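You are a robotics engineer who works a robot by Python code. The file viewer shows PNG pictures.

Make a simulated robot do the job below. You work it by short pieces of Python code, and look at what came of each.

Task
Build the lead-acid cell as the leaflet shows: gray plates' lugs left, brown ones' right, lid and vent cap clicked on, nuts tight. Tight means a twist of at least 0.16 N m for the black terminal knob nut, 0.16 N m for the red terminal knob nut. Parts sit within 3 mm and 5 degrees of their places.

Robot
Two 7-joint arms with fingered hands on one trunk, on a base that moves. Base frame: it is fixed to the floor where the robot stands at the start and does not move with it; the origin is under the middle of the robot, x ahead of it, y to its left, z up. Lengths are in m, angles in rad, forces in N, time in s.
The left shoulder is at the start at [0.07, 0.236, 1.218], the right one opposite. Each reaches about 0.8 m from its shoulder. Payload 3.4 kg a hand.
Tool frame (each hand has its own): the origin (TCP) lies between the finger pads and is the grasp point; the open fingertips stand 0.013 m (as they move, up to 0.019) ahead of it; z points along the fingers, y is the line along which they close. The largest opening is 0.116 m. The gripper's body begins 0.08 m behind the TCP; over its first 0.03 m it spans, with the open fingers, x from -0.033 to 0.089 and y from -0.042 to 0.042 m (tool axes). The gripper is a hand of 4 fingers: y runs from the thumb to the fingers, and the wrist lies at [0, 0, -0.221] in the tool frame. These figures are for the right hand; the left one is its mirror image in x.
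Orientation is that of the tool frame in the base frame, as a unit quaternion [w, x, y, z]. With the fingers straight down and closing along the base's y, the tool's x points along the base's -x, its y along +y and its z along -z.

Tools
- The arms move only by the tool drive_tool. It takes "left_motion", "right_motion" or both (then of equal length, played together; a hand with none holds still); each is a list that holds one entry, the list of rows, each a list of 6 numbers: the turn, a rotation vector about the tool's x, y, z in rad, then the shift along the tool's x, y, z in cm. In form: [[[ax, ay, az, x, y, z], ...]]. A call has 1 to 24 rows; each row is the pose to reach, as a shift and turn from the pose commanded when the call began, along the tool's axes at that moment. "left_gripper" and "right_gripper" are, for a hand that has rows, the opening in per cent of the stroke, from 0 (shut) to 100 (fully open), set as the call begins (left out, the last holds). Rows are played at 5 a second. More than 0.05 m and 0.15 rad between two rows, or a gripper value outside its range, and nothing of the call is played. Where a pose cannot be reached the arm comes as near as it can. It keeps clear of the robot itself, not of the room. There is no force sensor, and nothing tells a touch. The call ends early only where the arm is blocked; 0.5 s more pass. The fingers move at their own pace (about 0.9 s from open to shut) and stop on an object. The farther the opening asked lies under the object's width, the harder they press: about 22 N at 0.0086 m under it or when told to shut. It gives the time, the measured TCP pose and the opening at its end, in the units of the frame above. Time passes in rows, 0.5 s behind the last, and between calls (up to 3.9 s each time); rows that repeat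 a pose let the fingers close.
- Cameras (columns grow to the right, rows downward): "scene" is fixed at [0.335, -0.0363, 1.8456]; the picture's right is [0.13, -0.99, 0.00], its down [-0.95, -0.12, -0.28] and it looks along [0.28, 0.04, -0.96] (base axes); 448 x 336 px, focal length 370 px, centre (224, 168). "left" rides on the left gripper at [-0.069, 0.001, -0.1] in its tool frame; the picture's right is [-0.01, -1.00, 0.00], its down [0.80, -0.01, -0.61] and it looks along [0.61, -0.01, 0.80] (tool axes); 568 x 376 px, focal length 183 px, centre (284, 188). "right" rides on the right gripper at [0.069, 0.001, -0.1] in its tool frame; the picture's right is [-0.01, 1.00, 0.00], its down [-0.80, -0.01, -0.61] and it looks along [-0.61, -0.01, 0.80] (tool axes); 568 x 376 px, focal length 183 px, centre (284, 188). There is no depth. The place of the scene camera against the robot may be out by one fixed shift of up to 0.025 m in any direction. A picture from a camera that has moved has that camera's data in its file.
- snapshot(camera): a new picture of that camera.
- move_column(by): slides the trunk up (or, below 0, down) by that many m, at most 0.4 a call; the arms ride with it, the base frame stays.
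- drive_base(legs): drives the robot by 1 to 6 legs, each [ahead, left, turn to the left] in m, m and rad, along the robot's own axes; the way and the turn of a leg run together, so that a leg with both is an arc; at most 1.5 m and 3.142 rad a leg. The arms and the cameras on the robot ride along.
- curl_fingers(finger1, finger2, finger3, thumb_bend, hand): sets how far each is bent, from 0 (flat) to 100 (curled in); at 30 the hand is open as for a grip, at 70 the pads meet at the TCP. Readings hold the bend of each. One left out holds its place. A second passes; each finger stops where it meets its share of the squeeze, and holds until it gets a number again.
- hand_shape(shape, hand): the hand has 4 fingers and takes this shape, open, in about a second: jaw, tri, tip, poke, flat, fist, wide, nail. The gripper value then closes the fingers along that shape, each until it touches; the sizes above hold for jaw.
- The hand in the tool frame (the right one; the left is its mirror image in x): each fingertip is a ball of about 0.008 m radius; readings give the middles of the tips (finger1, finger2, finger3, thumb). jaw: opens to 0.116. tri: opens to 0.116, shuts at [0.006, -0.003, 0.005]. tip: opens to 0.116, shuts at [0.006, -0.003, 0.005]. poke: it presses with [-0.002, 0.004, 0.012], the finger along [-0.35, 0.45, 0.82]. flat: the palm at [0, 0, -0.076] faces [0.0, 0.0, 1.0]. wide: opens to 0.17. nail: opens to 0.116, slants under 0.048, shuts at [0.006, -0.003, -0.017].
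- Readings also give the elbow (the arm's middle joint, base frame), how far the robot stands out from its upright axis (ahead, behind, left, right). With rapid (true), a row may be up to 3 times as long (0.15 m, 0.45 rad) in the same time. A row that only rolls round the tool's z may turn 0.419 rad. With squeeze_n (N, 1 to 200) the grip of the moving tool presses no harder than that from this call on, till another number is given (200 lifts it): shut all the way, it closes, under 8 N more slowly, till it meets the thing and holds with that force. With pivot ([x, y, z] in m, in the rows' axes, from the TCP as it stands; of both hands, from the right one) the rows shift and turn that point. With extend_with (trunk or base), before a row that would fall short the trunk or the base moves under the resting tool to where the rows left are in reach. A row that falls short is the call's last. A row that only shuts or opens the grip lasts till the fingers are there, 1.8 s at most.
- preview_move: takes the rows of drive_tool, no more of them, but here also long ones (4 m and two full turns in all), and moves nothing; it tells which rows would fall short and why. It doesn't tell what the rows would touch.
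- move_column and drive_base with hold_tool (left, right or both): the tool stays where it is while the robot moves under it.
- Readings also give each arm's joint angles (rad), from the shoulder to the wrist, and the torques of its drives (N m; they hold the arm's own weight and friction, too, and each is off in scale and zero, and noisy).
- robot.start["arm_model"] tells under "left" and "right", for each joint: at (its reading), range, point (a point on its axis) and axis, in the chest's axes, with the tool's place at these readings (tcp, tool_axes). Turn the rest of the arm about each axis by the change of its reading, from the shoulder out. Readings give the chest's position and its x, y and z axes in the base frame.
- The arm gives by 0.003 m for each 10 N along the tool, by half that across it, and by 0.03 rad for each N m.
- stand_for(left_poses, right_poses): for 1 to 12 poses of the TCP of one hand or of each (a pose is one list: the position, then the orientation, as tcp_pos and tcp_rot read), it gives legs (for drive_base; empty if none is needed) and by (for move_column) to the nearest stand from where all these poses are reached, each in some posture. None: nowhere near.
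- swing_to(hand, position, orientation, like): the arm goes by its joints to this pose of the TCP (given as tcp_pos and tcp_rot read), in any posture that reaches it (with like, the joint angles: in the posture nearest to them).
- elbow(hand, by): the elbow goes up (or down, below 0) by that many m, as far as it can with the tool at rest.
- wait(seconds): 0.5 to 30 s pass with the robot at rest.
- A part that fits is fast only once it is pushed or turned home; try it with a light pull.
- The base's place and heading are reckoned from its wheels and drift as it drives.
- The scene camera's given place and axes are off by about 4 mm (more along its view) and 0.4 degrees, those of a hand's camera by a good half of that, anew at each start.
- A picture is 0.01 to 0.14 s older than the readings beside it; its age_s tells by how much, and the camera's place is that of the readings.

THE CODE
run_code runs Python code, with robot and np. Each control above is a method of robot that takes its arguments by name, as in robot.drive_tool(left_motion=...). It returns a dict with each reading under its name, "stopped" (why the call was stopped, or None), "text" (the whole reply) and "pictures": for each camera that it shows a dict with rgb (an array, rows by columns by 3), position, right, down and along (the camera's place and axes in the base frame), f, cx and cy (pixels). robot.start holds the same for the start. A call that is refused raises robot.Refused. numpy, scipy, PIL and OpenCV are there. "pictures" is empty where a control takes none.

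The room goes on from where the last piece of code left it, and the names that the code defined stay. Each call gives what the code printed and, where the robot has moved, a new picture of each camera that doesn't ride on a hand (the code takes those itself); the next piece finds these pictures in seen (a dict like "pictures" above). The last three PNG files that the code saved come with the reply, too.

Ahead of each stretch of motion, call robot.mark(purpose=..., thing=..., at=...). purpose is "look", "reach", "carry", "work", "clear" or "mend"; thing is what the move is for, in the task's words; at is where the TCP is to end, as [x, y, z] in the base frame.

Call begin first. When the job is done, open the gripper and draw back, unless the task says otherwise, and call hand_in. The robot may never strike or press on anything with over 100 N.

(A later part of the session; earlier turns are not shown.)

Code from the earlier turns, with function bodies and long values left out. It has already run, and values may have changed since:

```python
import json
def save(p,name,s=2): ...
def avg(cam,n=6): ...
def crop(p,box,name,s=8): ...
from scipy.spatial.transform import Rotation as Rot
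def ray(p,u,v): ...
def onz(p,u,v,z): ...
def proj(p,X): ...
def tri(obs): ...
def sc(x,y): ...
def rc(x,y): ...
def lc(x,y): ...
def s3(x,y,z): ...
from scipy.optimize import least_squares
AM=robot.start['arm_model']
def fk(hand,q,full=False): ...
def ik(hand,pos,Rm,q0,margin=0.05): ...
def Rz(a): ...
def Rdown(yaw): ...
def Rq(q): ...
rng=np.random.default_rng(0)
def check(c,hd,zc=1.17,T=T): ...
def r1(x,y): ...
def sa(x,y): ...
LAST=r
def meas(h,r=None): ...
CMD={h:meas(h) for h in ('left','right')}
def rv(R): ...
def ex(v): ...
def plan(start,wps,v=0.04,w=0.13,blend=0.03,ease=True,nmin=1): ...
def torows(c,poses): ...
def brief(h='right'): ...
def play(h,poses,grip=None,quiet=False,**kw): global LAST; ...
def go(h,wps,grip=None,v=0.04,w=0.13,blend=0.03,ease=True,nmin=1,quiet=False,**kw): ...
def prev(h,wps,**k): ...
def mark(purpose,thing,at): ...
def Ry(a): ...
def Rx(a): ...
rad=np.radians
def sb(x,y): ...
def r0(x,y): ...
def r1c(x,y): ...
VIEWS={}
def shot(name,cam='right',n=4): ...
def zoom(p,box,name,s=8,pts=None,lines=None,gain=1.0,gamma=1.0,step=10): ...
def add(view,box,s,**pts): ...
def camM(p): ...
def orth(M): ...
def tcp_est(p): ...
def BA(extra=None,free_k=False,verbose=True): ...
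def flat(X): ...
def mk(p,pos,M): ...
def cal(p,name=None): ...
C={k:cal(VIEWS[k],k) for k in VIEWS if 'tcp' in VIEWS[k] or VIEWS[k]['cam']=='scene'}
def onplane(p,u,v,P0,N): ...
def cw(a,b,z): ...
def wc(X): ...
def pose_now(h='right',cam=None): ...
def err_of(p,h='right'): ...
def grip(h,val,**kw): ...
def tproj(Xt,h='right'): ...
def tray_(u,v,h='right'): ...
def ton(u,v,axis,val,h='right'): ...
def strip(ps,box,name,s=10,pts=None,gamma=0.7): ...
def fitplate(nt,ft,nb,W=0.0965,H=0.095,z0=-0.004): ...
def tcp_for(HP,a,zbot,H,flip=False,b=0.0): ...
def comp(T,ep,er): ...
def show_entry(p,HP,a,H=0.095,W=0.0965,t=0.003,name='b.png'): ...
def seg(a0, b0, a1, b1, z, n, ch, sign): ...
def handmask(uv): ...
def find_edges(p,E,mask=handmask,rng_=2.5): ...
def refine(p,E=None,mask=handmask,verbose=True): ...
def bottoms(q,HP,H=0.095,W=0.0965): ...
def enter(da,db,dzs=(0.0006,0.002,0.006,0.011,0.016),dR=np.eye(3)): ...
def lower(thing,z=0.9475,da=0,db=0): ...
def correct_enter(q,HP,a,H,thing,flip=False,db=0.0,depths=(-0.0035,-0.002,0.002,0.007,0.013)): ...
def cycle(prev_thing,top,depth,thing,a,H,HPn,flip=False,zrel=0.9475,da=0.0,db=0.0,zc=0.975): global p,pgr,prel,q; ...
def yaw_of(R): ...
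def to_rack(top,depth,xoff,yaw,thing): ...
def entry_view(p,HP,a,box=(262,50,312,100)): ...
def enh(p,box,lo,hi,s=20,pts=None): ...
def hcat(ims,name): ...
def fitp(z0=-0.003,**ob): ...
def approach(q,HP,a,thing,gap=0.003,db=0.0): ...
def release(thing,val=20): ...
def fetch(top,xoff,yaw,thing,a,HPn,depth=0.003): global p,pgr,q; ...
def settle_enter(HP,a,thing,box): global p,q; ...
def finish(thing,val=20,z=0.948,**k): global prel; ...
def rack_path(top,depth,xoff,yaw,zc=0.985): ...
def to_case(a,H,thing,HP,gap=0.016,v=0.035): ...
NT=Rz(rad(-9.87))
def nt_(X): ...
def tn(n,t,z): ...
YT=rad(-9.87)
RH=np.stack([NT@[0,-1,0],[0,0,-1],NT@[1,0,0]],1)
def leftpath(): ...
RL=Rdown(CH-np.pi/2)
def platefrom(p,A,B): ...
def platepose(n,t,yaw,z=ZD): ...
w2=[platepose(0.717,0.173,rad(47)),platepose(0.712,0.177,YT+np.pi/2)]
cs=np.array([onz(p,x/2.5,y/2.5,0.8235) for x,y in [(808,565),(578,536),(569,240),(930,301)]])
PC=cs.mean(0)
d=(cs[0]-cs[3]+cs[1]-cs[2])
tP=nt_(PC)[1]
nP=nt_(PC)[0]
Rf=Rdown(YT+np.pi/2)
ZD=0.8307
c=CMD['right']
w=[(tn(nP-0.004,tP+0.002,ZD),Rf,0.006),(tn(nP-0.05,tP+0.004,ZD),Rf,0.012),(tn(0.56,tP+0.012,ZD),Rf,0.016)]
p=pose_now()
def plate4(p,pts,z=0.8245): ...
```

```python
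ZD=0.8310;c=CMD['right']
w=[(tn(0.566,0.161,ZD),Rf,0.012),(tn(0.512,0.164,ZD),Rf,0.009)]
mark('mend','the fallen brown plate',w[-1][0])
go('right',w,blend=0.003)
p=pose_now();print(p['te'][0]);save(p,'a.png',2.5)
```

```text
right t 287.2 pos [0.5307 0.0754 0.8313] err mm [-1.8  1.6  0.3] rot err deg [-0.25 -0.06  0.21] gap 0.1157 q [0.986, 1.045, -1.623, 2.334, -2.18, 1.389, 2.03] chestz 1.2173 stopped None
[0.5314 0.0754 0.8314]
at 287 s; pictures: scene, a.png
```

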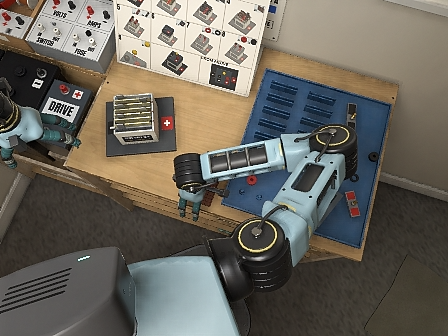

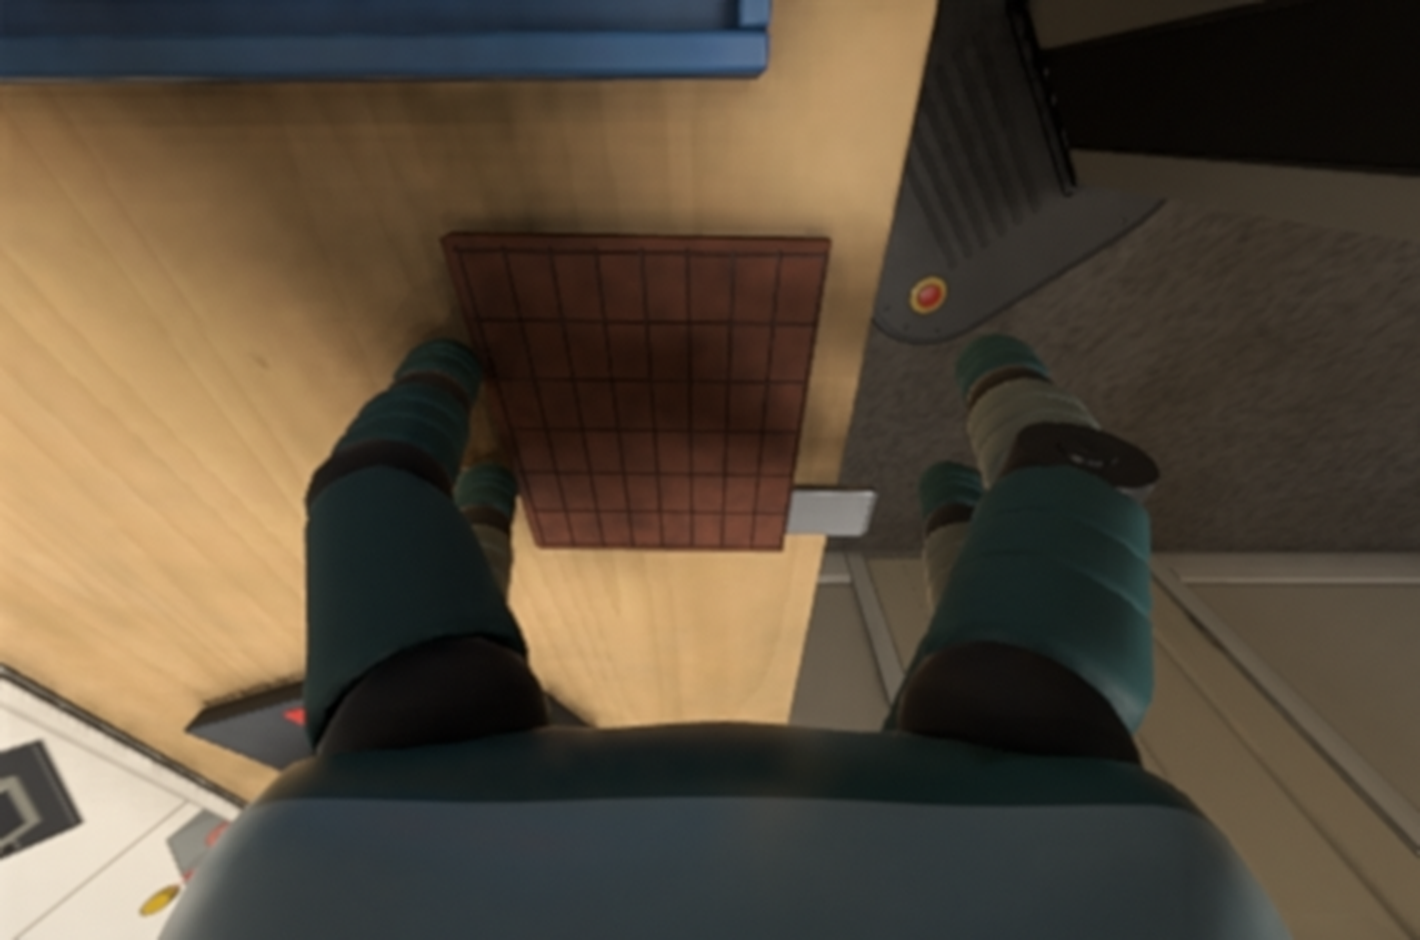

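```python
pc_,py_=plate4(p,[(782,549),(537,548),(441,241),(832,242)],0.8235)
print('edge',nt_(onz(p,940/2.5,0,.8195)),nt_(onz(p,790/2.5,715/2.5,.8195)))
CP=np.array(LAST['chest position']);CA=np.array(LAST['chest axes']).T
def ikw(h,pos,R,q0): 
    q,e,er=ik(h,CA.T@(pos-CP),CA.T@R,np.array(q0),0.03);pts=fk(h,q,True)[2]
    return q,e,er,CP+CA@pts[3]
def trace(h,wps,q0=None,start=None,**k):
    q=np.array(LAST[h+'_joint angles']) if q0 is None else q0
    for i,(pp_,R) in enumerate(plan(start or CMD[h],wps,**k)):
        q,e,er,el=ikw(h,pp_,R,q)
        if i%2==0 or e>1e-3: print(i,np.round(nt_(pp_),3),round(e,4),round(er,3),np.round(q,2),np.round(el,2))
    return q
tL=pc_[1]+0.012
gl=tn(0.455,tL,0.8227)
p0,R0_=CMD['left']
lw=[(tn(0.43,0.31,0.93),R0_@ex(rv(R0_.T@RH)*0.55)),(tn(0.405,tL+0.02,0.84),R0_@ex(rv(R0_.T@RH)*0.92)),(tn(0.415,tL,0.8227),RH)]
piv=tn(0.533,tL,0.8227)
arc=[(piv+NT@ex([0,rad(a),0])@np.array([-0.078,0,0]),NT@ex([0,rad(a),0])@NT.T@RH) for a in(30,60,90)]
fin=[(arc[-1][0]+[0,0,0.14],arc[-1][1]),(np.array([0.62,0.19,1.045]),Rdown(0)),(cw(-0.028,-0.012,1.04),RL),(cw(-0.028,-0.012,0.95),RL)]
_=trace('left',lw+[(gl,RH)]+arc+fin,blend=0.005)
```

```text
corners [[0.4889, 0.2141], [0.5722, 0.214], [0.5707, 0.1189], [0.4867, 0.1193]] centre [0.5296 0.1666 0.8235] yaw rel -1.114019272538016 0.09491466737294096 0.08365500579696229
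edge [0.4731 0.0822 0.8195] [0.473  0.3407 0.8195]
0 [0.455 0.458 1.108] 0.0 0.0 [ 1.7   0.58 -1.37  1.79 -1.41  1.78 -0.31] [0.29 0.55 1.25]
2 [0.449 0.423 1.066] 0.0 0.0 [ 1.58  0.72 -1.37  2.07 -1.53  1.53 -0.11] [0.26 0.57 1.22]
4 [0.442 0.382 1.017] 0.0 0.0 [ 1.41  0.84 -1.42  2.34 -1.84  1.25  0.15] [0.22 0.59 1.19]
6 [0.435 0.342 0.969] 0.0015 0.02 [ 0.92  0.86 -1.31  2.48 -2.39  1.15  0.32] [0.19 0.57 1.1 ]
7 [0.432 0.322 0.944] 0.0049 0.046 [ 0.34  0.75 -0.99  2.48 -2.66  1.15  0.12] [0.13 0.52 1.02]
8 [0.428 0.301 0.923] 0.001 0.045 [-0.6   0.06 -0.48  2.48 -2.83  1.1  -0.83] [0.02 0.27 0.98]
10 [0.418 0.257 0.887] 0.0 0.0 [-0.87  0.07 -0.53  2.32 -2.7   0.53 -1.06] [-0.04  0.24  1.02]
12 [0.408 0.213 0.852] 0.0 0.0 [-0.72  0.3  -0.78  2.   -2.56 -0.13 -0.96] [-0.03  0.3   1.  ]
14 [0.426 0.179 0.823] 0.0 0.0 [-0.53  0.18 -0.94  1.58 -2.72 -0.57 -0.69] [0.01 0.29 0.97]
16 [0.458 0.179 0.835] 0.0 0.0 [-0.66  0.03 -0.81  1.75 -2.7  -0.22 -0.87] [0.01 0.24 0.99]
18 [0.464 0.179 0.854] 0.0 0.0 [-1.01 -0.32 -0.67  1.97 -2.83  0.23 -1.15] [0.01 0.14 1.06]
19 [0.467 0.179 0.863] 0.0023 0.106 [-1.05 -0.37 -0.66  2.02 -2.83  0.32 -1.21] [0.01 0.13 1.07]
20 [0.474 0.179 0.87 ] 0.0053 0.242 [-1.03 -0.37 -0.66  2.04 -2.83  0.4  -1.19] [0.02 0.13 1.07]
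21 [0.481 0.179 0.877] 0.0079 0.377 [-0.99 -0.37 -0.65  2.06 -2.83  0.49 -1.14] [0.02 0.13 1.06]
22 [0.488 0.179 0.884] 0.0102 0.51 [-0.92 -0.37 -0.63  2.09 -2.83  0.64 -1.06] [0.03 0.14 1.05]
24 [0.505 0.179 0.893] 0.0 0.0 [ 0.73 -0.09 -1.44  1.81 -2.7   1.69  0.95] [0.32 0.37 1.02]
26 [0.524 0.179 0.898] 0.0 0.0 [ 0.78 -0.27 -1.3   1.5  -2.51  1.82  0.8 ] [0.35 0.33 1.04]
28 [0.533 0.179 0.945] 0.0 0.0 [ 0.96 -0.37 -1.24  1.35 -2.29  1.91  0.81] [0.38 0.32 1.08]
30 [0.533 0.179 1.023] 0.0 0.0 [ 1.26 -0.37 -1.25  1.36 -1.96  1.92  0.94] [0.4  0.33 1.15]
32 [0.54  0.196 1.041] 0.0 0.0 [ 1.32 -0.34 -1.22  1.34 -1.92  1.93  0.7 ] [0.41 0.34 1.17]
34 [0.548 0.217 1.042] 0.0 0.0 [ 1.35 -0.3  -1.22  1.33 -1.89  1.91  0.39] [0.41 0.35 1.17]
36 [0.556 0.238 1.043] 0.0 0.0 [ 1.37 -0.26 -1.23  1.31 -1.87  1.89  0.09] [0.4  0.37 1.18]
38 [0.565 0.259 1.044] 0.0 0.0 [ 1.4  -0.22 -1.23  1.28 -1.85  1.88 -0.22] [0.4  0.38 1.18]
40 [0.573 0.28  1.044] 0.0 0.0 [ 1.42 -0.19 -1.24  1.25 -1.84  1.86 -0.53] [0.4  0.38 1.19]
42 [0.581 0.298 1.045] 0.0 0.0 [ 1.44 -0.17 -1.25  1.2  -1.82  1.84 -0.84] [0.4  0.39 1.19]
44 [0.591 0.312 1.044] 0.0 0.0 [ 1.46 -0.17 -1.26  1.14 -1.81  1.82 -1.15] [0.4  0.39 1.2 ]
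46 [0.6   0.325 1.043] 0.0 0.0 [ 1.48 -0.18 -1.27  1.07 -1.8   1.8  -1.46] [0.4  0.39 1.2 ]
48 [0.61  0.338 1.042] 0.0 0.0 [ 1.5  -0.19 -1.29  1.   -1.8   1.78 -1.78] [0.4  0.39 1.21]
50 [0.619 0.352 1.041] 0.0 0.0 [ 1.52 -0.2  -1.3   0.91 -1.79  1.76 -2.1 ] [0.4  0.38 1.21]
52 [0.628 0.364 1.028] 0.0 0.0 [ 1.51 -0.22 -1.32  0.83 -1.79  1.72 -2.39] [0.41 0.38 1.21]
54 [0.628 0.364 0.96 ] 0.0 0.0 [ 1.39 -0.21 -1.39  0.83 -1.84  1.61 -2.39] [0.4  0.38 1.18]
at 287 s; pictures: none, as the robot has not moved
```

```python
def ikm(h,pos,R,q0,wq=0.02):
    rg=np.array(AM[h]['range']);lo=rg[:,0]+0.02;hi=rg[:,1]-0.02;mid=rg.mean(1);half=(rg[:,1]-rg[:,0])/2
    P_=CA.T@(pos-CP);R_=CA.T@R
    def f(q):
        p_,Rr_=fk(h,q);return np.r_[(p_-P_)*20,3*Rot.from_matrix(Rr_@R_.T).as_rotvec(),wq*(q-q0),0.03*((q-mid)/half)**5]
    s=least_squares(f,np.clip(q0,lo+1e-4,hi-1e-4),bounds=(lo,hi),max_nfev=80)
    return s.x,np.linalg.norm(s.fun[:3])/20,np.linalg.norm(s.fun[3:6])/3,CA.T@(CA@fk(h,s.x,True)[2][3])
RH2=RH@Rz(np.pi)
for h in('left','right'):
  for nm,R in(('xright',RH),('xleft',RH2)):
    sols=[]
    for i in range(25):
        rg=np.array(AM[h]['range']);q0=rng.uniform(rg[:,0],rg[:,1])
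        q,e,er,el=ikm(h,gl,R,q0,0.002)
        if e<1e-3 and er<0.01 and not any(np.abs(q-s).max()<0.5 for s in sols): sols.append(q);print(h,nm,np.round(q,2),np.round(el,2))
```

```text
left xright [-0.81 -0.29 -0.45  1.53 -0.85  0.64 -2.98] [-0.1   0.15 -0.2 ]
left xright [-0.24  0.24 -1.23  1.53  0.97  0.69  2.13] [ 0.01  0.28 -0.27]
left xright [ 0.04  0.29 -1.56  1.53 -1.79 -0.91 -1.15] [ 0.08  0.29 -0.27]
left xright [-0.76 -0.2  -0.53  1.53  2.48 -0.58  0.05] [-0.1   0.17 -0.21]
left xleft [-0.46  0.13 -0.96  1.53  0.48  0.54 -0.73] [-0.04  0.25 -0.25]
left xleft [-0.01  0.29 -1.5   1.53 -1.85 -0.87  2.  ] [ 0.07  0.29 -0.27]
left xleft [-0.09  0.28 -1.41  1.53  1.2   0.81 -1.11] [ 0.05  0.29 -0.27]
left xleft [-0.69 -0.09 -0.65  1.53  2.8  -0.52  2.98] [-0.09  0.19 -0.22]
left xleft [-0.82 -0.3  -0.44  1.53  2.26 -0.65 -2.97] [-0.1   0.14 -0.2 ]
right xright [-0.56 -0.02 -0.81  1.48  1.13  1.61  2.01] [-0.06 -0.21 -0.24]
right xright [-0.55 -0.01 -0.83  1.48 -2.   -1.62 -1.13] [-0.06 -0.21 -0.24]
right xleft [-0.55 -0.   -0.84  1.48 -1.99 -1.63  2.01] [-0.06 -0.21 -0.24]
right xleft [-0.57 -0.03 -0.8   1.48  1.11  1.59 -1.12] [-0.06 -0.21 -0.24]
at 287 s; pictures: none, as the robot has not moved
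```

```python
def arcpath(R,tL,angs=(30,60,90)):
    piv=tn(0.533,tL,0.8217)
    return [(piv+NT@ex([0,rad(a),0])@np.array([-0.078,0,0]),NT@ex([0,rad(a),0])@NT.T@R) for a in angs]
def trace2(h,q,start,wps,every=3):
    out=[];mx=0
    for i,(pp_,R) in enumerate(plan(start,wps,blend=0.005)):
        q1,e,er,el=ikm(h,pp_,R,q,0.03);mx=max(mx,np.abs(q1-q).max());q=q1
        if i%every==0 or e>2e-3 or er>0.02: print('  ',i,round(e,4),round(er,3),np.round(q,2),np.round(el,2))
    print('max step',round(mx,2));return q
for h,R,q in [('left',RH,[0.04,0.29,-1.56,1.53,-1.79,-0.91,-1.15]),('left',RH,[-0.24,0.24,-1.23,1.53,0.97,0.69,2.13]),('left',RH2,[-0.09,0.28,-1.41,1.53,1.2,0.81,-1.11]),('right',RH2,[-0.57,-0.03,-0.8,1.48,1.11,1.59,-1.12]),('right',RH2,[-0.55,0,-0.84,1.48,-1.99,-1.63,2.01])]:
    print(h,q);A=arcpath(R,tL,(15,30,45,60,75,90))
    trace2(h,np.array(q),(gl,R),A+[(A[-1][0]+[0,0,0.14],A[-1][1])],2)
```

```text
left [0.04, 0.29, -1.56, 1.53, -1.79, -0.91, -1.15]
   0 0.0 0.0 [ 0.02  0.3  -1.54  1.58 -1.75 -0.88 -1.21] [ 0.07  0.29 -0.27]
   2 0.0 0.0 [-0.03  0.34 -1.46  1.83 -1.3  -0.8  -1.7 ] [ 0.06  0.3  -0.27]
   4 0.0 0.0 [ 0.05  0.3  -1.46  2.01 -0.76 -1.01 -2.15] [ 0.08  0.29 -0.27]
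   6 0.0 0.0 [ 0.2   0.16 -1.44  2.06 -0.36 -1.35 -2.34] [ 0.13  0.25 -0.27]
   8 0.0 0.0 [ 0.4  -0.01 -1.38  1.97  0.01 -1.63 -2.37] [ 0.18  0.21 -0.25]
   10 0.0 0.0 [ 0.73 -0.14 -1.39  1.75  0.49 -1.74 -2.24] [ 0.25  0.17 -0.2 ]
   12 0.0 0.0 [ 1.07 -0.27 -1.48  1.4   1.   -1.66 -2.21] [ 0.29  0.14 -0.12]
   14 0.0 0.0 [ 1.39 -0.31 -1.53  1.36  1.38 -1.63 -2.17] [ 0.31  0.13 -0.04]
   16 0.0 0.0 [ 1.67 -0.31 -1.54  1.36  1.66 -1.59 -2.15] [0.32 0.13 0.03]
max step 0.3
left [-0.24, 0.24, -1.23, 1.53, 0.97, 0.69, 2.13]
   0 0.0 0.0 [-0.26  0.25 -1.21  1.58  1.02  0.65  2.06] [ 0.01  0.28 -0.27]
   2 0.0 0.0 [-0.47  0.2  -1.03  1.83  1.55  0.39  1.36] [-0.04  0.27 -0.25]
   4 0.0 0.0 [-0.31  0.21 -1.18  2.01  2.33  0.78  0.7 ] [-0.01  0.27 -0.26]
   6 0.0 0.0 [-0.29  0.01 -1.13  2.06  2.59  1.14  0.35] [-0.    0.21 -0.27]
   8 0.0 0.0 [-0.25 -0.25 -1.05  1.97  2.66  1.48  0.17] [ 0.02  0.14 -0.25]
   10 0.0021 0.026 [ 0.03 -0.38 -1.03  1.77  2.84  1.79  0.25] [ 0.09  0.11 -0.24]
   11 0.0122 0.142 [ 0.06 -0.38 -1.04  1.74  2.84  1.81  0.27] [ 0.1   0.11 -0.24]
   12 0.0226 0.257 [ 0.08 -0.38 -1.05  1.72  2.84  1.82  0.28] [ 0.1   0.11 -0.24]
   13 0.0302 0.337 [ 0.11 -0.38 -1.07  1.77  2.84  1.87  0.28] [ 0.11  0.11 -0.24]
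   14 0.0355 0.391 [ 0.15 -0.38 -1.09  1.86  2.84  1.93  0.29] [ 0.12  0.11 -0.24]
   15 0.0419 0.454 [ 0.19 -0.38 -1.12  1.94  2.84  1.98  0.3 ] [ 0.13  0.11 -0.24]
   16 0.045 0.516 [ 0.21 -0.38 -1.13  2.    2.84  1.99  0.31] [ 0.13  0.11 -0.24]
   17 0.0462 0.537 [ 0.22 -0.38 -1.13  2.01  2.84  1.99  0.31] [ 0.13  0.11 -0.24]
max step 0.5
left [-0.09, 0.28, -1.41, 1.53, 1.2, 0.81, -1.11]
   0 0.0 0.0 [-0.11  0.29 -1.39  1.58  1.24  0.77 -1.17] [ 0.04  0.29 -0.27]
   2 0.0 0.0 [-0.22  0.31 -1.28  1.83  1.74  0.64 -1.75] [ 0.02  0.29 -0.26]
   4 0.0 0.0 [-0.11  0.27 -1.33  2.01  2.35  0.91 -2.27] [ 0.04  0.28 -0.27]
   6 0.0 0.0 [-0.04  0.11 -1.28  2.06  2.69  1.26 -2.55] [ 0.06  0.24 -0.27]
   8 0.0 0.0 [-0.04 -0.15 -1.14  1.97  2.81  1.56 -2.79] [ 0.07  0.17 -0.27]
   10 0.0021 0.026 [ 0.03 -0.38 -1.03  1.77  2.84  1.79 -2.89] [ 0.09  0.11 -0.24]
   11 0.0122 0.142 [ 0.06 -0.38 -1.04  1.74  2.84  1.81 -2.87] [ 0.1   0.11 -0.24]
   12 0.0226 0.257 [ 0.08 -0.38 -1.05  1.72  2.84  1.82 -2.86] [ 0.1   0.11 -0.24]
   13 0.0302 0.338 [ 0.11 -0.38 -1.07  1.77  2.84  1.87 -2.86] [ 0.11  0.11 -0.24]
   14 0.0356 0.391 [ 0.15 -0.38 -1.09  1.86  2.84  1.93 -2.85] [ 0.12  0.11 -0.24]
   15 0.0419 0.455 [ 0.19 -0.38 -1.12  1.94  2.84  1.98 -2.84] [ 0.13  0.11 -0.24]
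   16 0.0451 0.516 [ 0.21 -0.38 -1.13  2.    2.84  1.99 -2.83] [ 0.13  0.11 -0.24]
   17 0.0463 0.537 [ 0.22 -0.38 -1.13  2.01  2.84  1.99 -2.83] [ 0.13  0.11 -0.24]
max step 0.37
right [-0.57, -0.03, -0.8, 1.48, 1.11, 1.59, -1.12]
   0 0.0 0.0 [-0.59 -0.02 -0.81  1.53  1.14  1.58 -1.15] [-0.07 -0.21 -0.24]
   2 0.0 0.0 [-0.66  0.04 -0.85  1.81  1.34  1.49 -1.36] [-0.09 -0.23 -0.23]
   4 0.0 0.0 [-0.68  0.09 -0.88  2.1   1.62  1.47 -1.62] [-0.09 -0.24 -0.22]
   6 0.0 0.0 [-0.67  0.06 -0.83  2.32  1.91  1.53 -1.9 ] [-0.09 -0.23 -0.23]
   8 0.0 0.0 [-0.61 -0.07 -0.69  2.46  2.2   1.66 -2.2 ] [-0.07 -0.2  -0.24]
   10 0.0 0.0 [-0.44 -0.23 -0.47  2.49  2.46  1.9  -2.46] [-0.02 -0.16 -0.25]
   12 0.0068 0.098 [-0.32 -0.38 -0.23  2.45  2.59  1.99 -2.66] [ 0.01 -0.13 -0.25]
   13 0.0165 0.199 [-0.32 -0.38 -0.26  2.49  2.57  1.99 -2.67] [ 0.02 -0.13 -0.25]
   14 0.0328 0.295 [-0.28 -0.38 -0.38  2.49  2.4   1.99 -2.65] [ 0.02 -0.12 -0.25]
   15 0.0447 0.414 [-0.25 -0.38 -0.51  2.49  2.22  1.99 -2.65] [ 0.03 -0.12 -0.25]
   16 0.0509 0.506 [-0.23 -0.38 -0.6   2.49  2.08  1.99 -2.66] [ 0.03 -0.12 -0.25]
   17 0.0526 0.536 [-0.22 -0.38 -0.63  2.49  2.04  1.99 -2.66] [ 0.04 -0.12 -0.25]
max step 0.19
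right [-0.55, 0, -0.84, 1.48, -1.99, -1.63, 2.01]
   0 0.0 0.0 [-0.56  0.   -0.84  1.53 -1.97 -1.61  1.98] [-0.06 -0.22 -0.24]
   2 0.0 0.0 [-0.64  0.06 -0.87  1.81 -1.78 -1.51  1.78] [-0.08 -0.23 -0.23]
   4 0.0 0.0 [-0.67  0.09 -0.89  2.1  -1.52 -1.49  1.52] [-0.09 -0.24 -0.23]
   6 0.0 0.0 [-0.66  0.07 -0.84  2.32 -1.23 -1.54  1.25] [-0.09 -0.23 -0.23]
   8 0.0 0.0 [-0.6  -0.06 -0.7   2.46 -0.94 -1.66  0.95] [-0.07 -0.2  -0.24]
   10 0.0 0.0 [-0.43 -0.22 -0.47  2.49 -0.68 -1.9   0.69] [-0.02 -0.16 -0.25]
   12 0.0068 0.098 [-0.32 -0.38 -0.23  2.45 -0.55 -1.99  0.48] [ 0.01 -0.13 -0.25]
   13 0.0165 0.199 [-0.32 -0.38 -0.26  2.49 -0.57 -1.99  0.47] [ 0.02 -0.13 -0.25]
   14 0.0328 0.295 [-0.28 -0.38 -0.38  2.49 -0.74 -1.99  0.49] [ 0.02 -0.12 -0.25]
   15 0.0446 0.414 [-0.25 -0.38 -0.51  2.49 -0.93 -1.99  0.49] [ 0.03 -0.12 -0.25]
   16 0.0509 0.506 [-0.23 -0.38 -0.6   2.49 -1.06 -1.99  0.48] [ 0.03 -0.12 -0.25]
   17 0.0526 0.536 [-0.22 -0.38 -0.63  2.49 -1.1  -1.99  0.48] [ 0.04 -0.12 -0.25]
max step 0.19
at 287 s; pictures: none, as the robot has not moved
```

```python
c=CMD['right']
w=[(c[0]+NT@[-0.0385,0.001,0],Rf,0.007)]
mark('mend','the fallen brown plate',w[-1][0])
go('right',w)
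p=pose_now();print(p['te'][0]);save(p,'a.png',2.5)
```

```text
right t 289.2 pos [0.4945 0.0808 0.8336] err mm [-0.3 -0.6  2.6] rot err deg [-0.25 -0.06  0.21] gap 0.1155 q [0.946, 0.977, -1.646, 2.396, -2.251, 1.447, 2.154] chestz 1.2173 stopped None
[0.4942 0.0813 0.8333]
at 289 s; pictures: scene, a.png
```

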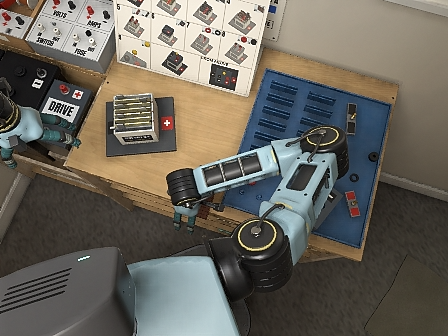

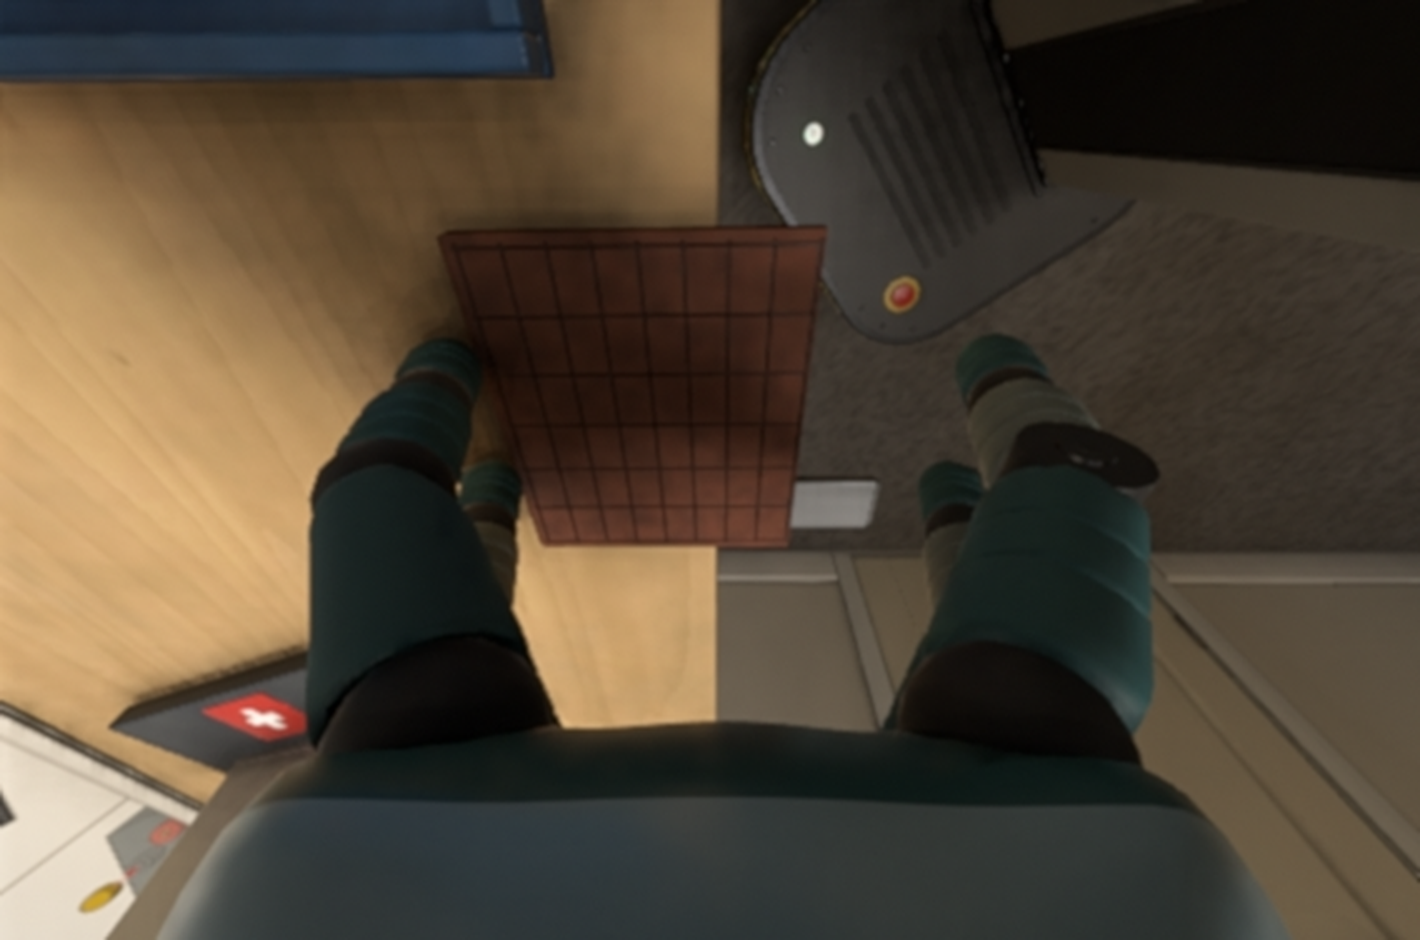

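```python
pc_,py_=plate4(p,[(789,546),(541,546),(439,238),(827,229)],0.8240)
print('edge',nt_(onz(p,720/2.5,0,.820)),nt_(onz(p,716/2.5,715/2.5,.820)))
S0c=C['S0'];S2c=cal(VIEWS['S2'])
bs=np.array([onz(S0c,215+x/7,55+y/7,0.837) for x,y in [(928,337),(993,338),(981,553),(917,552)]]);print(bs,bs.mean(0))
d=bs[0]+bs[1]-bs[2]-bs[3];BSY=np.arctan2(d[1],d[0]);print(np.degrees(BSY),np.linalg.norm(d)/2,np.linalg.norm(bs[0]-bs[1]))
rs=np.array([onz(S2c,290+x/12,150+y/12,0.837) for x,y in [(660,505),(765,485),(842,788),(738,808)]]);print(rs,rs.mean(0))
d=rs[0]+rs[1]-rs[2]-rs[3];RSY=np.arctan2(d[1],d[0]);print(np.degrees(RSY),np.linalg.norm(d)/2,np.linalg.norm(rs[0]-rs[1]))
c=CMD['right'];hb=np.r_[bs.mean(0)[:2],0.915]
w=[(c[0]+NT@[0.003,0,0.03],c[1],0.015),(np.array([0.56,0.02,0.93]),Rdown(rad(70))),(np.array([0.72,-0.2,0.945]),Rdown(rad(35))),(hb,Rdown(BSY))]
prev('right',w)
```

```text
corners [[0.4487, 0.2135], [0.5336, 0.2139], [0.534, 0.118], [0.4502, 0.1165]] centre [0.4916 0.1655 0.824 ] yaw rel 0.545016002703818 0.09639457530686116 0.08439925090091734
edge [0.4733 0.0813 0.82  ] [0.4732 0.3435 0.82  ]
[[ 0.8617 -0.3244  0.837 ]
 [ 0.8652 -0.3517  0.837 ]
 [ 0.7666 -0.3507  0.837 ]
 [ 0.7633 -0.3244  0.837 ]] [ 0.8142 -0.3378  0.837 ]
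-0.29872793445720613 0.0984965192704076 0.027557450222419334
[[ 0.5903 -0.3299  0.837 ]
 [ 0.5985 -0.3537  0.837 ]
 [ 0.5306 -0.3739  0.837 ]
 [ 0.5227 -0.3508  0.837 ]] [ 0.5605 -0.3521  0.837 ]
16.860359115158573 0.07077796503161425 0.025125517179901392
19 every row is in reach
right fingertips at the last pose, as now bent (base frame): [[0.794, -0.272, 0.911], [0.832, -0.271, 0.912], [0.832, -0.404, 0.911], [0.795, -0.404, 0.911]]
at 289 s; pictures: scene
```

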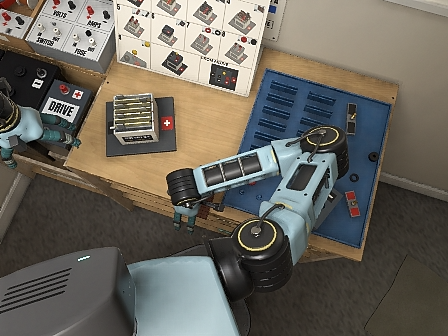

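```python
mark('reach','the black strap',hb)
go('right',w,v=0.04,w=0.14,blend=0.02)
p=cal(shot('R8'));save(p,'a.png',2.5)
CP=np.array(LAST['chest position']);CA=np.array(LAST['chest axes']).T
tL=0.1655+0.012
gl=tn(0.4487+0.006,tL,0.8220)
pre=tn(0.385,tL,0.824)
qpre,e,er,el=ikm('left',pre,RH,np.array([0.04,0.29,-1.56,1.53,-1.79,-0.91,-1.15]),0.03);print(qpre,e,er)
qn=np.array(LAST['left_joint angles'])
for s in np.linspace(0,1,11):
    pp_,R,pts=fk('left',qn+(qpre-qn)*s,True);P_=CP+CA@pp_;R=CA@R
    print(round(s,1),'tcp nt',np.round(nt_(P_),3),'z',np.round(NT.T@R[:,2],2),'wrist',np.round(nt_(CP+CA@pts[5]),2))
```

```text
right t 290.7 pos [0.5325 0.05   0.8996] err mm [-281.7  387.8  -15.4] rot err deg [ 0.    0.12 74.93] gap 0.1155 q [1.052, 1.223, -1.482, 2.52, -1.997, 1.482, 2.082] chestz 1.2173 stopped None
[-0.0419  0.4328 -1.6349  1.6405 -1.8765 -1.0197 -1.146 ] 2.462564231007094e-06 9.275850592308055e-06
0.0 tcp nt [0.453 0.461 1.116] z [ 0.  0. -1.] wrist [0.45 0.46 1.34]
0.1 tcp nt [0.493 0.422 1.047] z [ 0.11 -0.21 -0.97] wrist [0.47 0.47 1.26]
0.2 tcp nt [0.522 0.38  0.988] z [ 0.22 -0.39 -0.9 ] wrist [0.47 0.47 1.19]
0.3 tcp nt [0.541 0.337 0.938] z [ 0.34 -0.53 -0.78] wrist [0.47 0.45 1.11]
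0.4 tcp nt [0.55  0.297 0.898] z [ 0.46 -0.62 -0.64] wrist [0.45 0.43 1.04]
0.5 tcp nt [0.549 0.262 0.867] z [ 0.59 -0.65 -0.48] wrist [0.42 0.4  0.97]
0.6 tcp nt [0.537 0.232 0.844] z [ 0.71 -0.62 -0.33] wrist [0.38 0.37 0.92]
0.7 tcp nt [0.515 0.209 0.829] z [ 0.82 -0.53 -0.2 ] wrist [0.33 0.33 0.87]
0.8 tcp nt [0.482 0.193 0.821] z [ 0.92 -0.39 -0.1 ] wrist [0.28 0.28 0.84]
0.9 tcp nt [0.439 0.183 0.819] z [ 0.98 -0.21 -0.03] wrist [0.22 0.23 0.83]
1.0 tcp nt [0.385 0.177 0.824] z [ 1.  0. -0.] wrist [0.16 0.18 0.82]
at 291 s; pictures: scene, a.png
```

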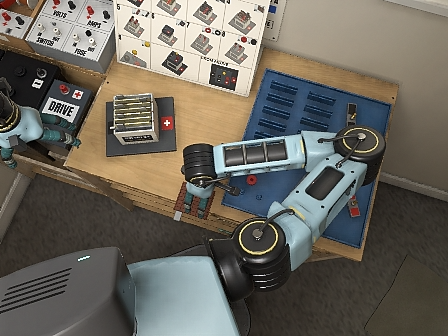

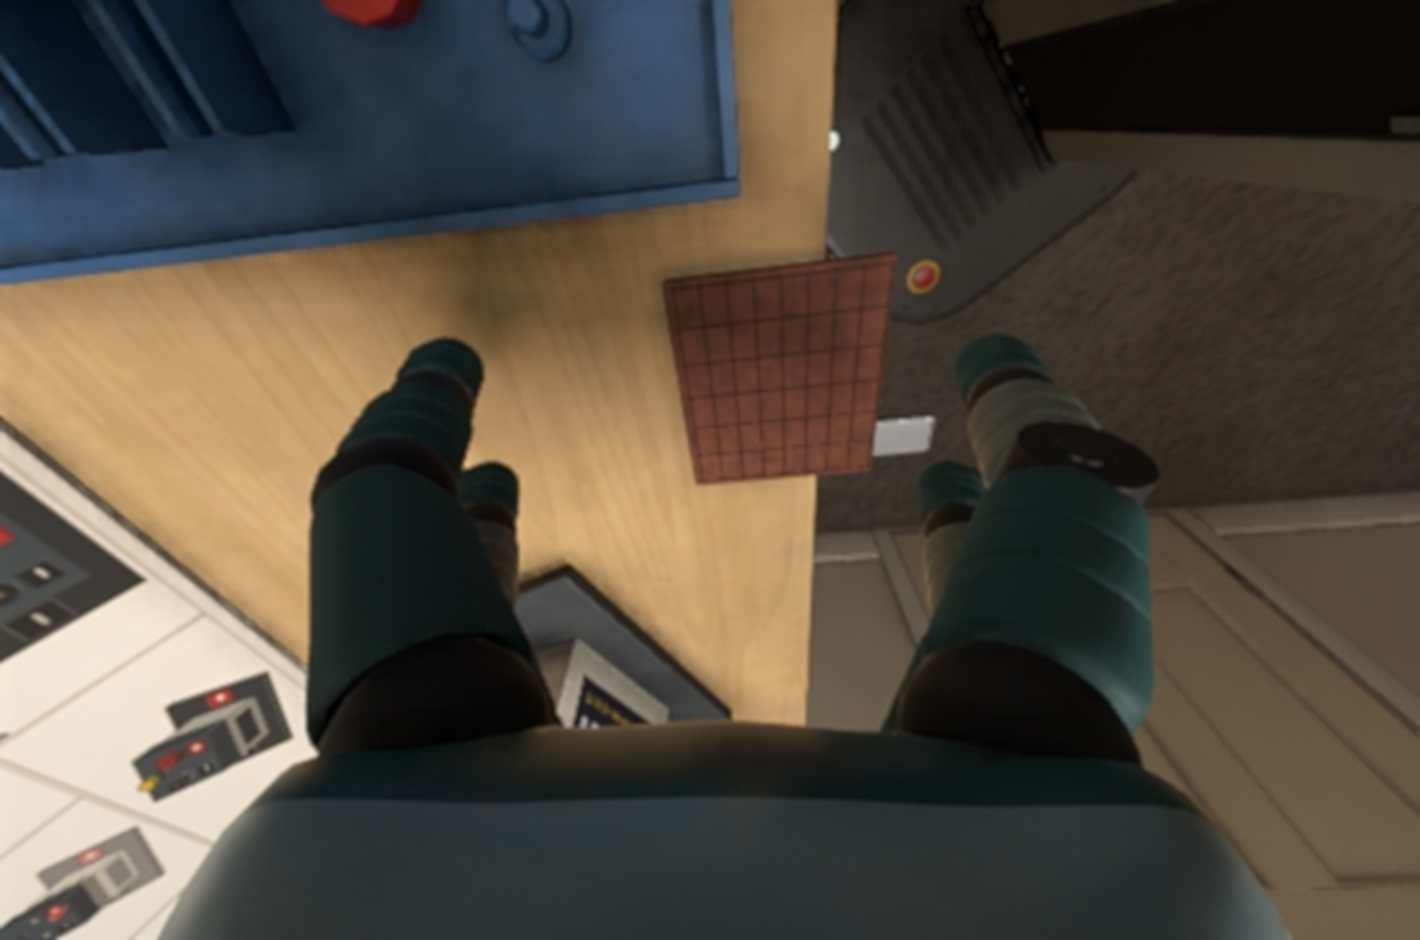

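```python
print(LAST['text'])
pp=plan(c,w,v=0.04,w=0.14,blend=0.02)
for i in range(8):print(i+1,pp[i][0],np.degrees(yaw_of(pp[i][1])))
print(p['te'][0],np.degrees(yaw_of(p['te'][1])))
print(robot.preview_move(right_motion=[[[0,0,0,0,0,0]]])['text'])
```

```text
time_s: 290.7
left_tcp_pos: [0.5285, 0.3768, 1.1135]
left_tcp_rot: [-0.002, -0.251, 0.968, -0.001]
left_finger_gap: 0.1163
left_shape: jaw
left_bend: [30.0, 30.0, 30.0, 30.0]
left_fingertips: [[-0.0194, 0.0653, 0.0049], [0.0193, 0.0665, 0.0045], [0.0192, -0.066, 0.005], [-0.0184, -0.0663, 0.005]]
left_joint angles: [1.716, 0.565, -1.372, 1.77, -1.393, 1.815, -0.332]
left_joint torques: [11.7, -0.35, 6.04, -1.16, 0.05, -0.03, 0.06]
left_elbow: [0.2889, 0.5515, 1.2566]
right_tcp_pos: [0.5325, 0.05, 0.8996]
right_tcp_rot: [-0.001, -0.606, 0.795, 0.0]
right_finger_gap: 0.1155
right_shape: jaw
right_bend: [30.0, 30.0, 30.0, 28.0]
right_fingertips: [[0.0184, 0.0661, 0.005], [-0.0193, 0.0663, 0.0042], [-0.0191, -0.0657, 0.0049], [0.0181, -0.0659, 0.006]]
right_joint angles: [1.052, 1.223, -1.482, 2.52, -1.997, 1.482, 2.082]
right_joint torques: [8.06, 3.17, 4.56, 2.76, 0.06, 0.22, 0.02]
right_elbow: [0.5784, -0.2533, 1.1583]
right hand out of reach, approached as far as the arm can: row 5 (row 5: joint 4 at its end (1 is at the shoulder); short by 0.02 m and 0.035 rad)
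right joints allow a turn about the tool's z of: [0.873, -5.061]
trunk travel left (down, up): [-0.725, 0.215]
robot x, y, heading: [0.1906, 0.0818, 0.506]
stands out: [0.534, 0.263, 0.424, 0.543]
chest position: [0.1918, 0.0871, 1.2173]
chest axes: [[0.8749, 0.4842, -0.0026], [-0.4842, 0.8749, 0.0003], [0.0024, 0.001, 1.0]]
1 [0.4951 0.0813 0.8347] 80.13000000000002
2 [0.4964 0.081  0.8456] 80.09928244040341
3 [0.5007 0.0777 0.8604] 79.58052824349305
4 [0.5215 0.0577 0.8873] 76.27049045732197
5 [0.5437 0.036  0.9119] 72.65613207349158
6 [0.5669 0.0103 0.9301] 68.46088058976265
7 [ 0.5902 -0.0216  0.9328] 63.382949100951656
8 [ 0.6135 -0.0536  0.935 ] 58.29015122502455
[0.5327 0.0488 0.8993] 74.61580517818678
every row is in reach
right fingertips at the last pose, as now bent (base frame): [[0.464, 0.047, 0.895], [0.475, 0.084, 0.896], [0.602, 0.049, 0.894], [0.592, 0.013, 0.894]]
at 291 s; pictures: scene
```

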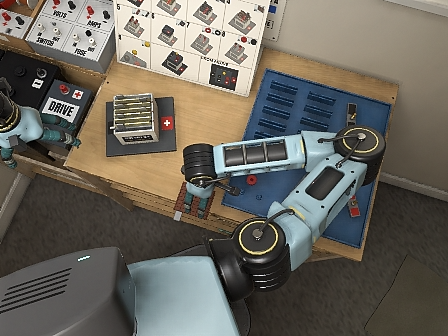

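```python
import re
def resync(h):
    t=robot.preview_move(**{h+'_motion':[[[0,0,0,0,0,0]]]})['text']
    tips=np.array(json.loads(re.search(r'\(base frame\): (\[\[.*?\]\])',t).group(1)))
    pm,Rm=meas(h);CMD[h]=((tips-np.array(LAST[h+'_fingertips'])@Rm.T).mean(0),Rm);print('resync',h,CMD[h][0],pm)
def play(h,poses,grip=None,quiet=False,**kw):
    global LAST
    nch=int(np.ceil(len(poses)/24));sz=int(np.ceil(len(poses)/nch))
    for i in range(0,len(poses),sz):
        ch=poses[i:i+sz]
        a={h+'_motion':[torows(CMD[h],ch)]}
        if grip is not None and i==0:a[h+'_gripper']=float(grip)
        LAST=robot.drive_tool(**a,**kw)
        CMD[h]=(ch[-1][0].copy(),ch[-1][1].copy())
        if LAST['stopped'] or 'out of reach' in LAST['text']:
            print('STOPPED',LAST['stopped'],[l for l in LAST['text'].split('\n') if 'reach' in l or 'block' in l or 'back' in l]);resync(h);brief(h);return False
    if not quiet:brief(h)
    return True
resync('right')
w=[(np.array([0.64,0.01,0.92]),Rdown(rad(60))),(np.array([0.75,-0.17,0.935]),Rdown(rad(30))),(hb,Rdown(BSY))]
mark('reach','the black strap',hb)
go('right',w,v=0.04,w=0.14,blend=0.025)
p=cal(shot('R8'));save(p,'a.png',2.5)
CP=np.array(LAST['chest position']);CA=np.array(LAST['chest axes']).T
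qn=np.array(LAST['left_joint angles'])
for cand in[(0.36,0.22,0.90),(0.33,0.20,0.88),(0.38,0.24,0.93)]:
    qi,e,er,el=ikm('left',tn(*cand),RH,qpre,0.03);print(cand,np.round(qi,2),e,er)
    print([np.round(nt_(CP+CA@fk('left',qn+(qi-qn)*s)[0]),2).tolist() for s in np.linspace(0.2,1,9)])
```

```text
resync right [0.5333 0.0477 0.8998] [0.5325 0.05   0.8996]
right t 294.4 pos [ 0.8103 -0.3375  0.9138] err mm [-3.9  0.3 -1.2] rot err deg [-0.23  0.34 -0.27] gap 0.1155 q [0.991, 1.604, -1.295, 1.141, -1.428, 1.306, 1.606] chestz 1.2163 stopped None
(0.36, 0.22, 0.9) [-0.06  0.71 -1.61  2.07 -1.81 -0.96 -1.31] 7.401901676458945e-06 9.07828546853534e-05
[[0.5, 0.37, 0.99], [0.51, 0.33, 0.95], [0.51, 0.29, 0.92], [0.5, 0.25, 0.9], [0.49, 0.22, 0.89], [0.47, 0.21, 0.89], [0.44, 0.2, 0.89], [0.41, 0.21, 0.9], [0.36, 0.22, 0.9]]
(0.33, 0.2, 0.88) [-0.1   0.68 -1.67  1.97 -1.9  -1.04 -1.26] 5.508684124359019e-06 4.86254647375234e-05
[[0.5, 0.38, 0.98], [0.51, 0.33, 0.93], [0.51, 0.29, 0.9], [0.5, 0.25, 0.87], [0.48, 0.22, 0.86], [0.46, 0.2, 0.86], [0.42, 0.19, 0.86], [0.38, 0.19, 0.87], [0.33, 0.2, 0.88]]
(0.38, 0.24, 0.93) [-0.02  0.75 -1.56  2.19 -1.69 -0.89 -1.4 ] 1.1507346785155947e-05 0.00015913768535763748
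[[0.49, 0.37, 1.0], [0.5, 0.32, 0.96], [0.5, 0.28, 0.94], [0.49, 0.24, 0.93], [0.48, 0.22, 0.92], [0.47, 0.21, 0.93], [0.45, 0.21, 0.93], [0.42, 0.22, 0.93], [0.38, 0.24, 0.93]]
at 294 s; pictures: scene, a.png
```

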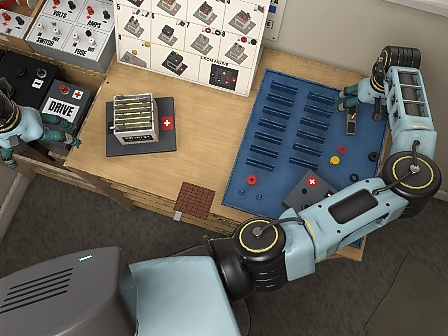

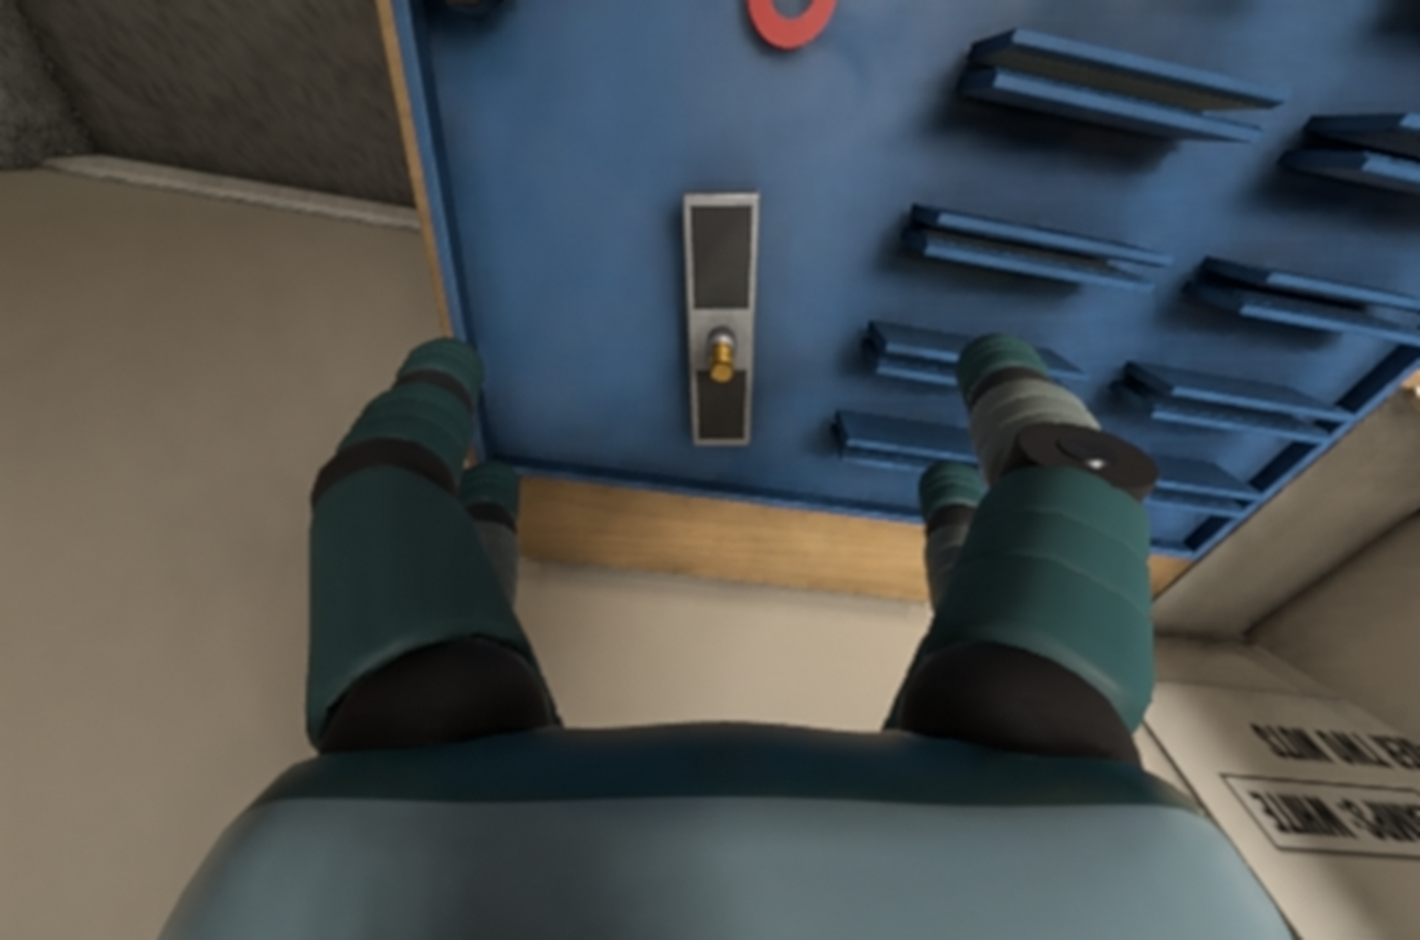

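```python
def quat(R):
    x=Rot.from_matrix(R).as_quat();return [float(x[3]),float(x[0]),float(x[1]),float(x[2])]
pi_=tn(0.38,0.24,0.93)
mark('mend','the fallen brown plate',pi_)
LAST=robot.swing_to(hand='left',position=[float(x) for x in pi_],orientation=quat(RH),like=[-0.02,0.75,-1.56,2.19,-1.69,-0.89,-1.4])
CMD['left']=(pi_,RH);brief('left');print([l for l in LAST['text'].split('\n') if 'left' in l and ('elbow' in l or 'reach' in l or 'allow' in l)])
resync('left');CMD['left']=(pi_,RH)
Lp=cal(shot('L2','left'));save(Lp,'a.png',2.5)
pre=tn(0.415,tL,0.823)
lw=[(tn(0.385,0.20,0.85),RH),(pre,RH)]
A=arcpath(RH,tL,(15,30,45,60,75,90))
prev('left',lw+[(gl,RH)]+A+[(A[-1][0]+[0,0,0.14],A[-1][1])],blend=0.003)
```

```text
left t 298.4 pos [0.4149 0.1705 0.9311] err mm [-0.6 -0.8  1.1] rot err deg [ 0.01  0.11 -0.11] gap 0.1163 q [-0.054, 0.75, -1.532, 2.192, -1.705, -0.876, -1.401] chestz 1.2172 stopped None
['left_elbow: [0.0453, 0.4683, 0.994]']
resync left [0.4158 0.1715 0.9299] [0.4149 0.1705 0.9311]
22 every row is in reach
left fingertips at the last pose, as now bent (base frame): [[0.494, 0.114, 1.035], [0.487, 0.076, 1.035], [0.617, 0.053, 1.035], [0.624, 0.091, 1.035]]
at 298 s; pictures: scene, a.png
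```

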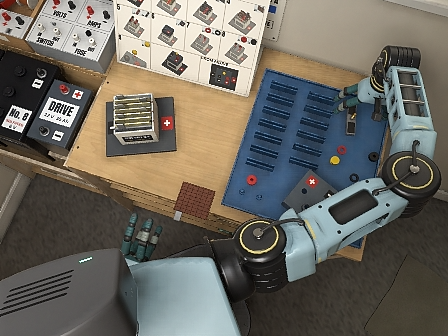

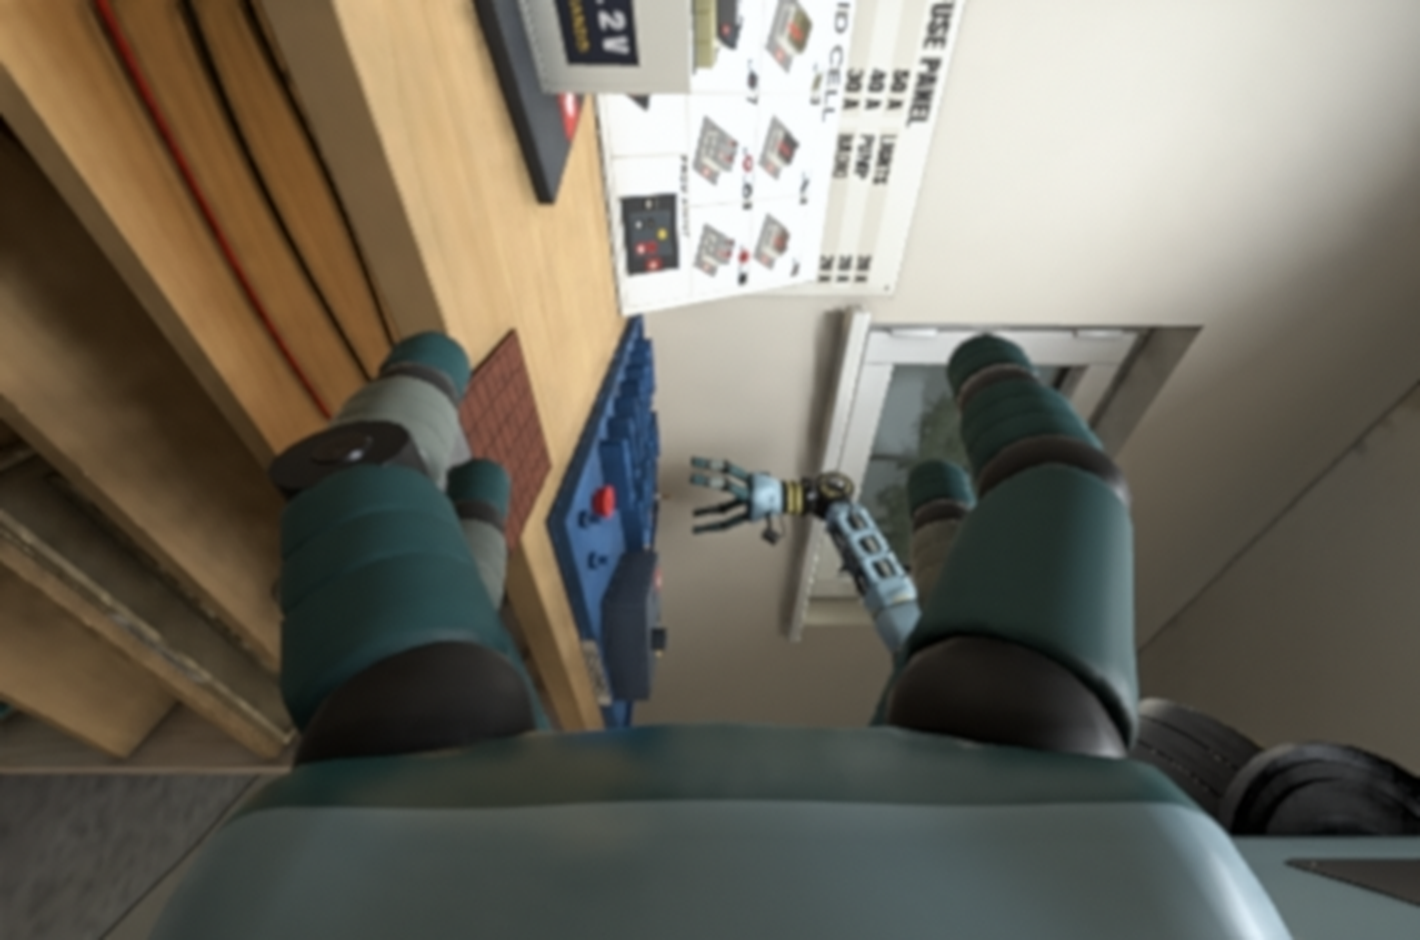

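```python
import inspect
p=cal(shot('L2b','left',4)); save(p,'a.png',2)
s=cal(shot('Sx','scene',4)); save(s,'b.png',2.5)
print(p['te'], tL, RH, RL)
```

```text
(array([0.4151, 0.1709, 0.9307]), array([[-0.1719, -0.002 ,  0.9851],
       [-0.9851,  0.0008, -0.1719],
       [-0.0005, -1.    , -0.0021]])) 0.17750000000000002 [[-0.1714  0.      0.9852]
 [-0.9852  0.     -0.1714]
 [ 0.     -1.      0.    ]] [[-0.2326  0.9726  0.    ]
 [ 0.9726  0.2326  0.    ]
 [ 0.      0.     -1.    ]]
at 298 s; pictures: a.png, b.png
```

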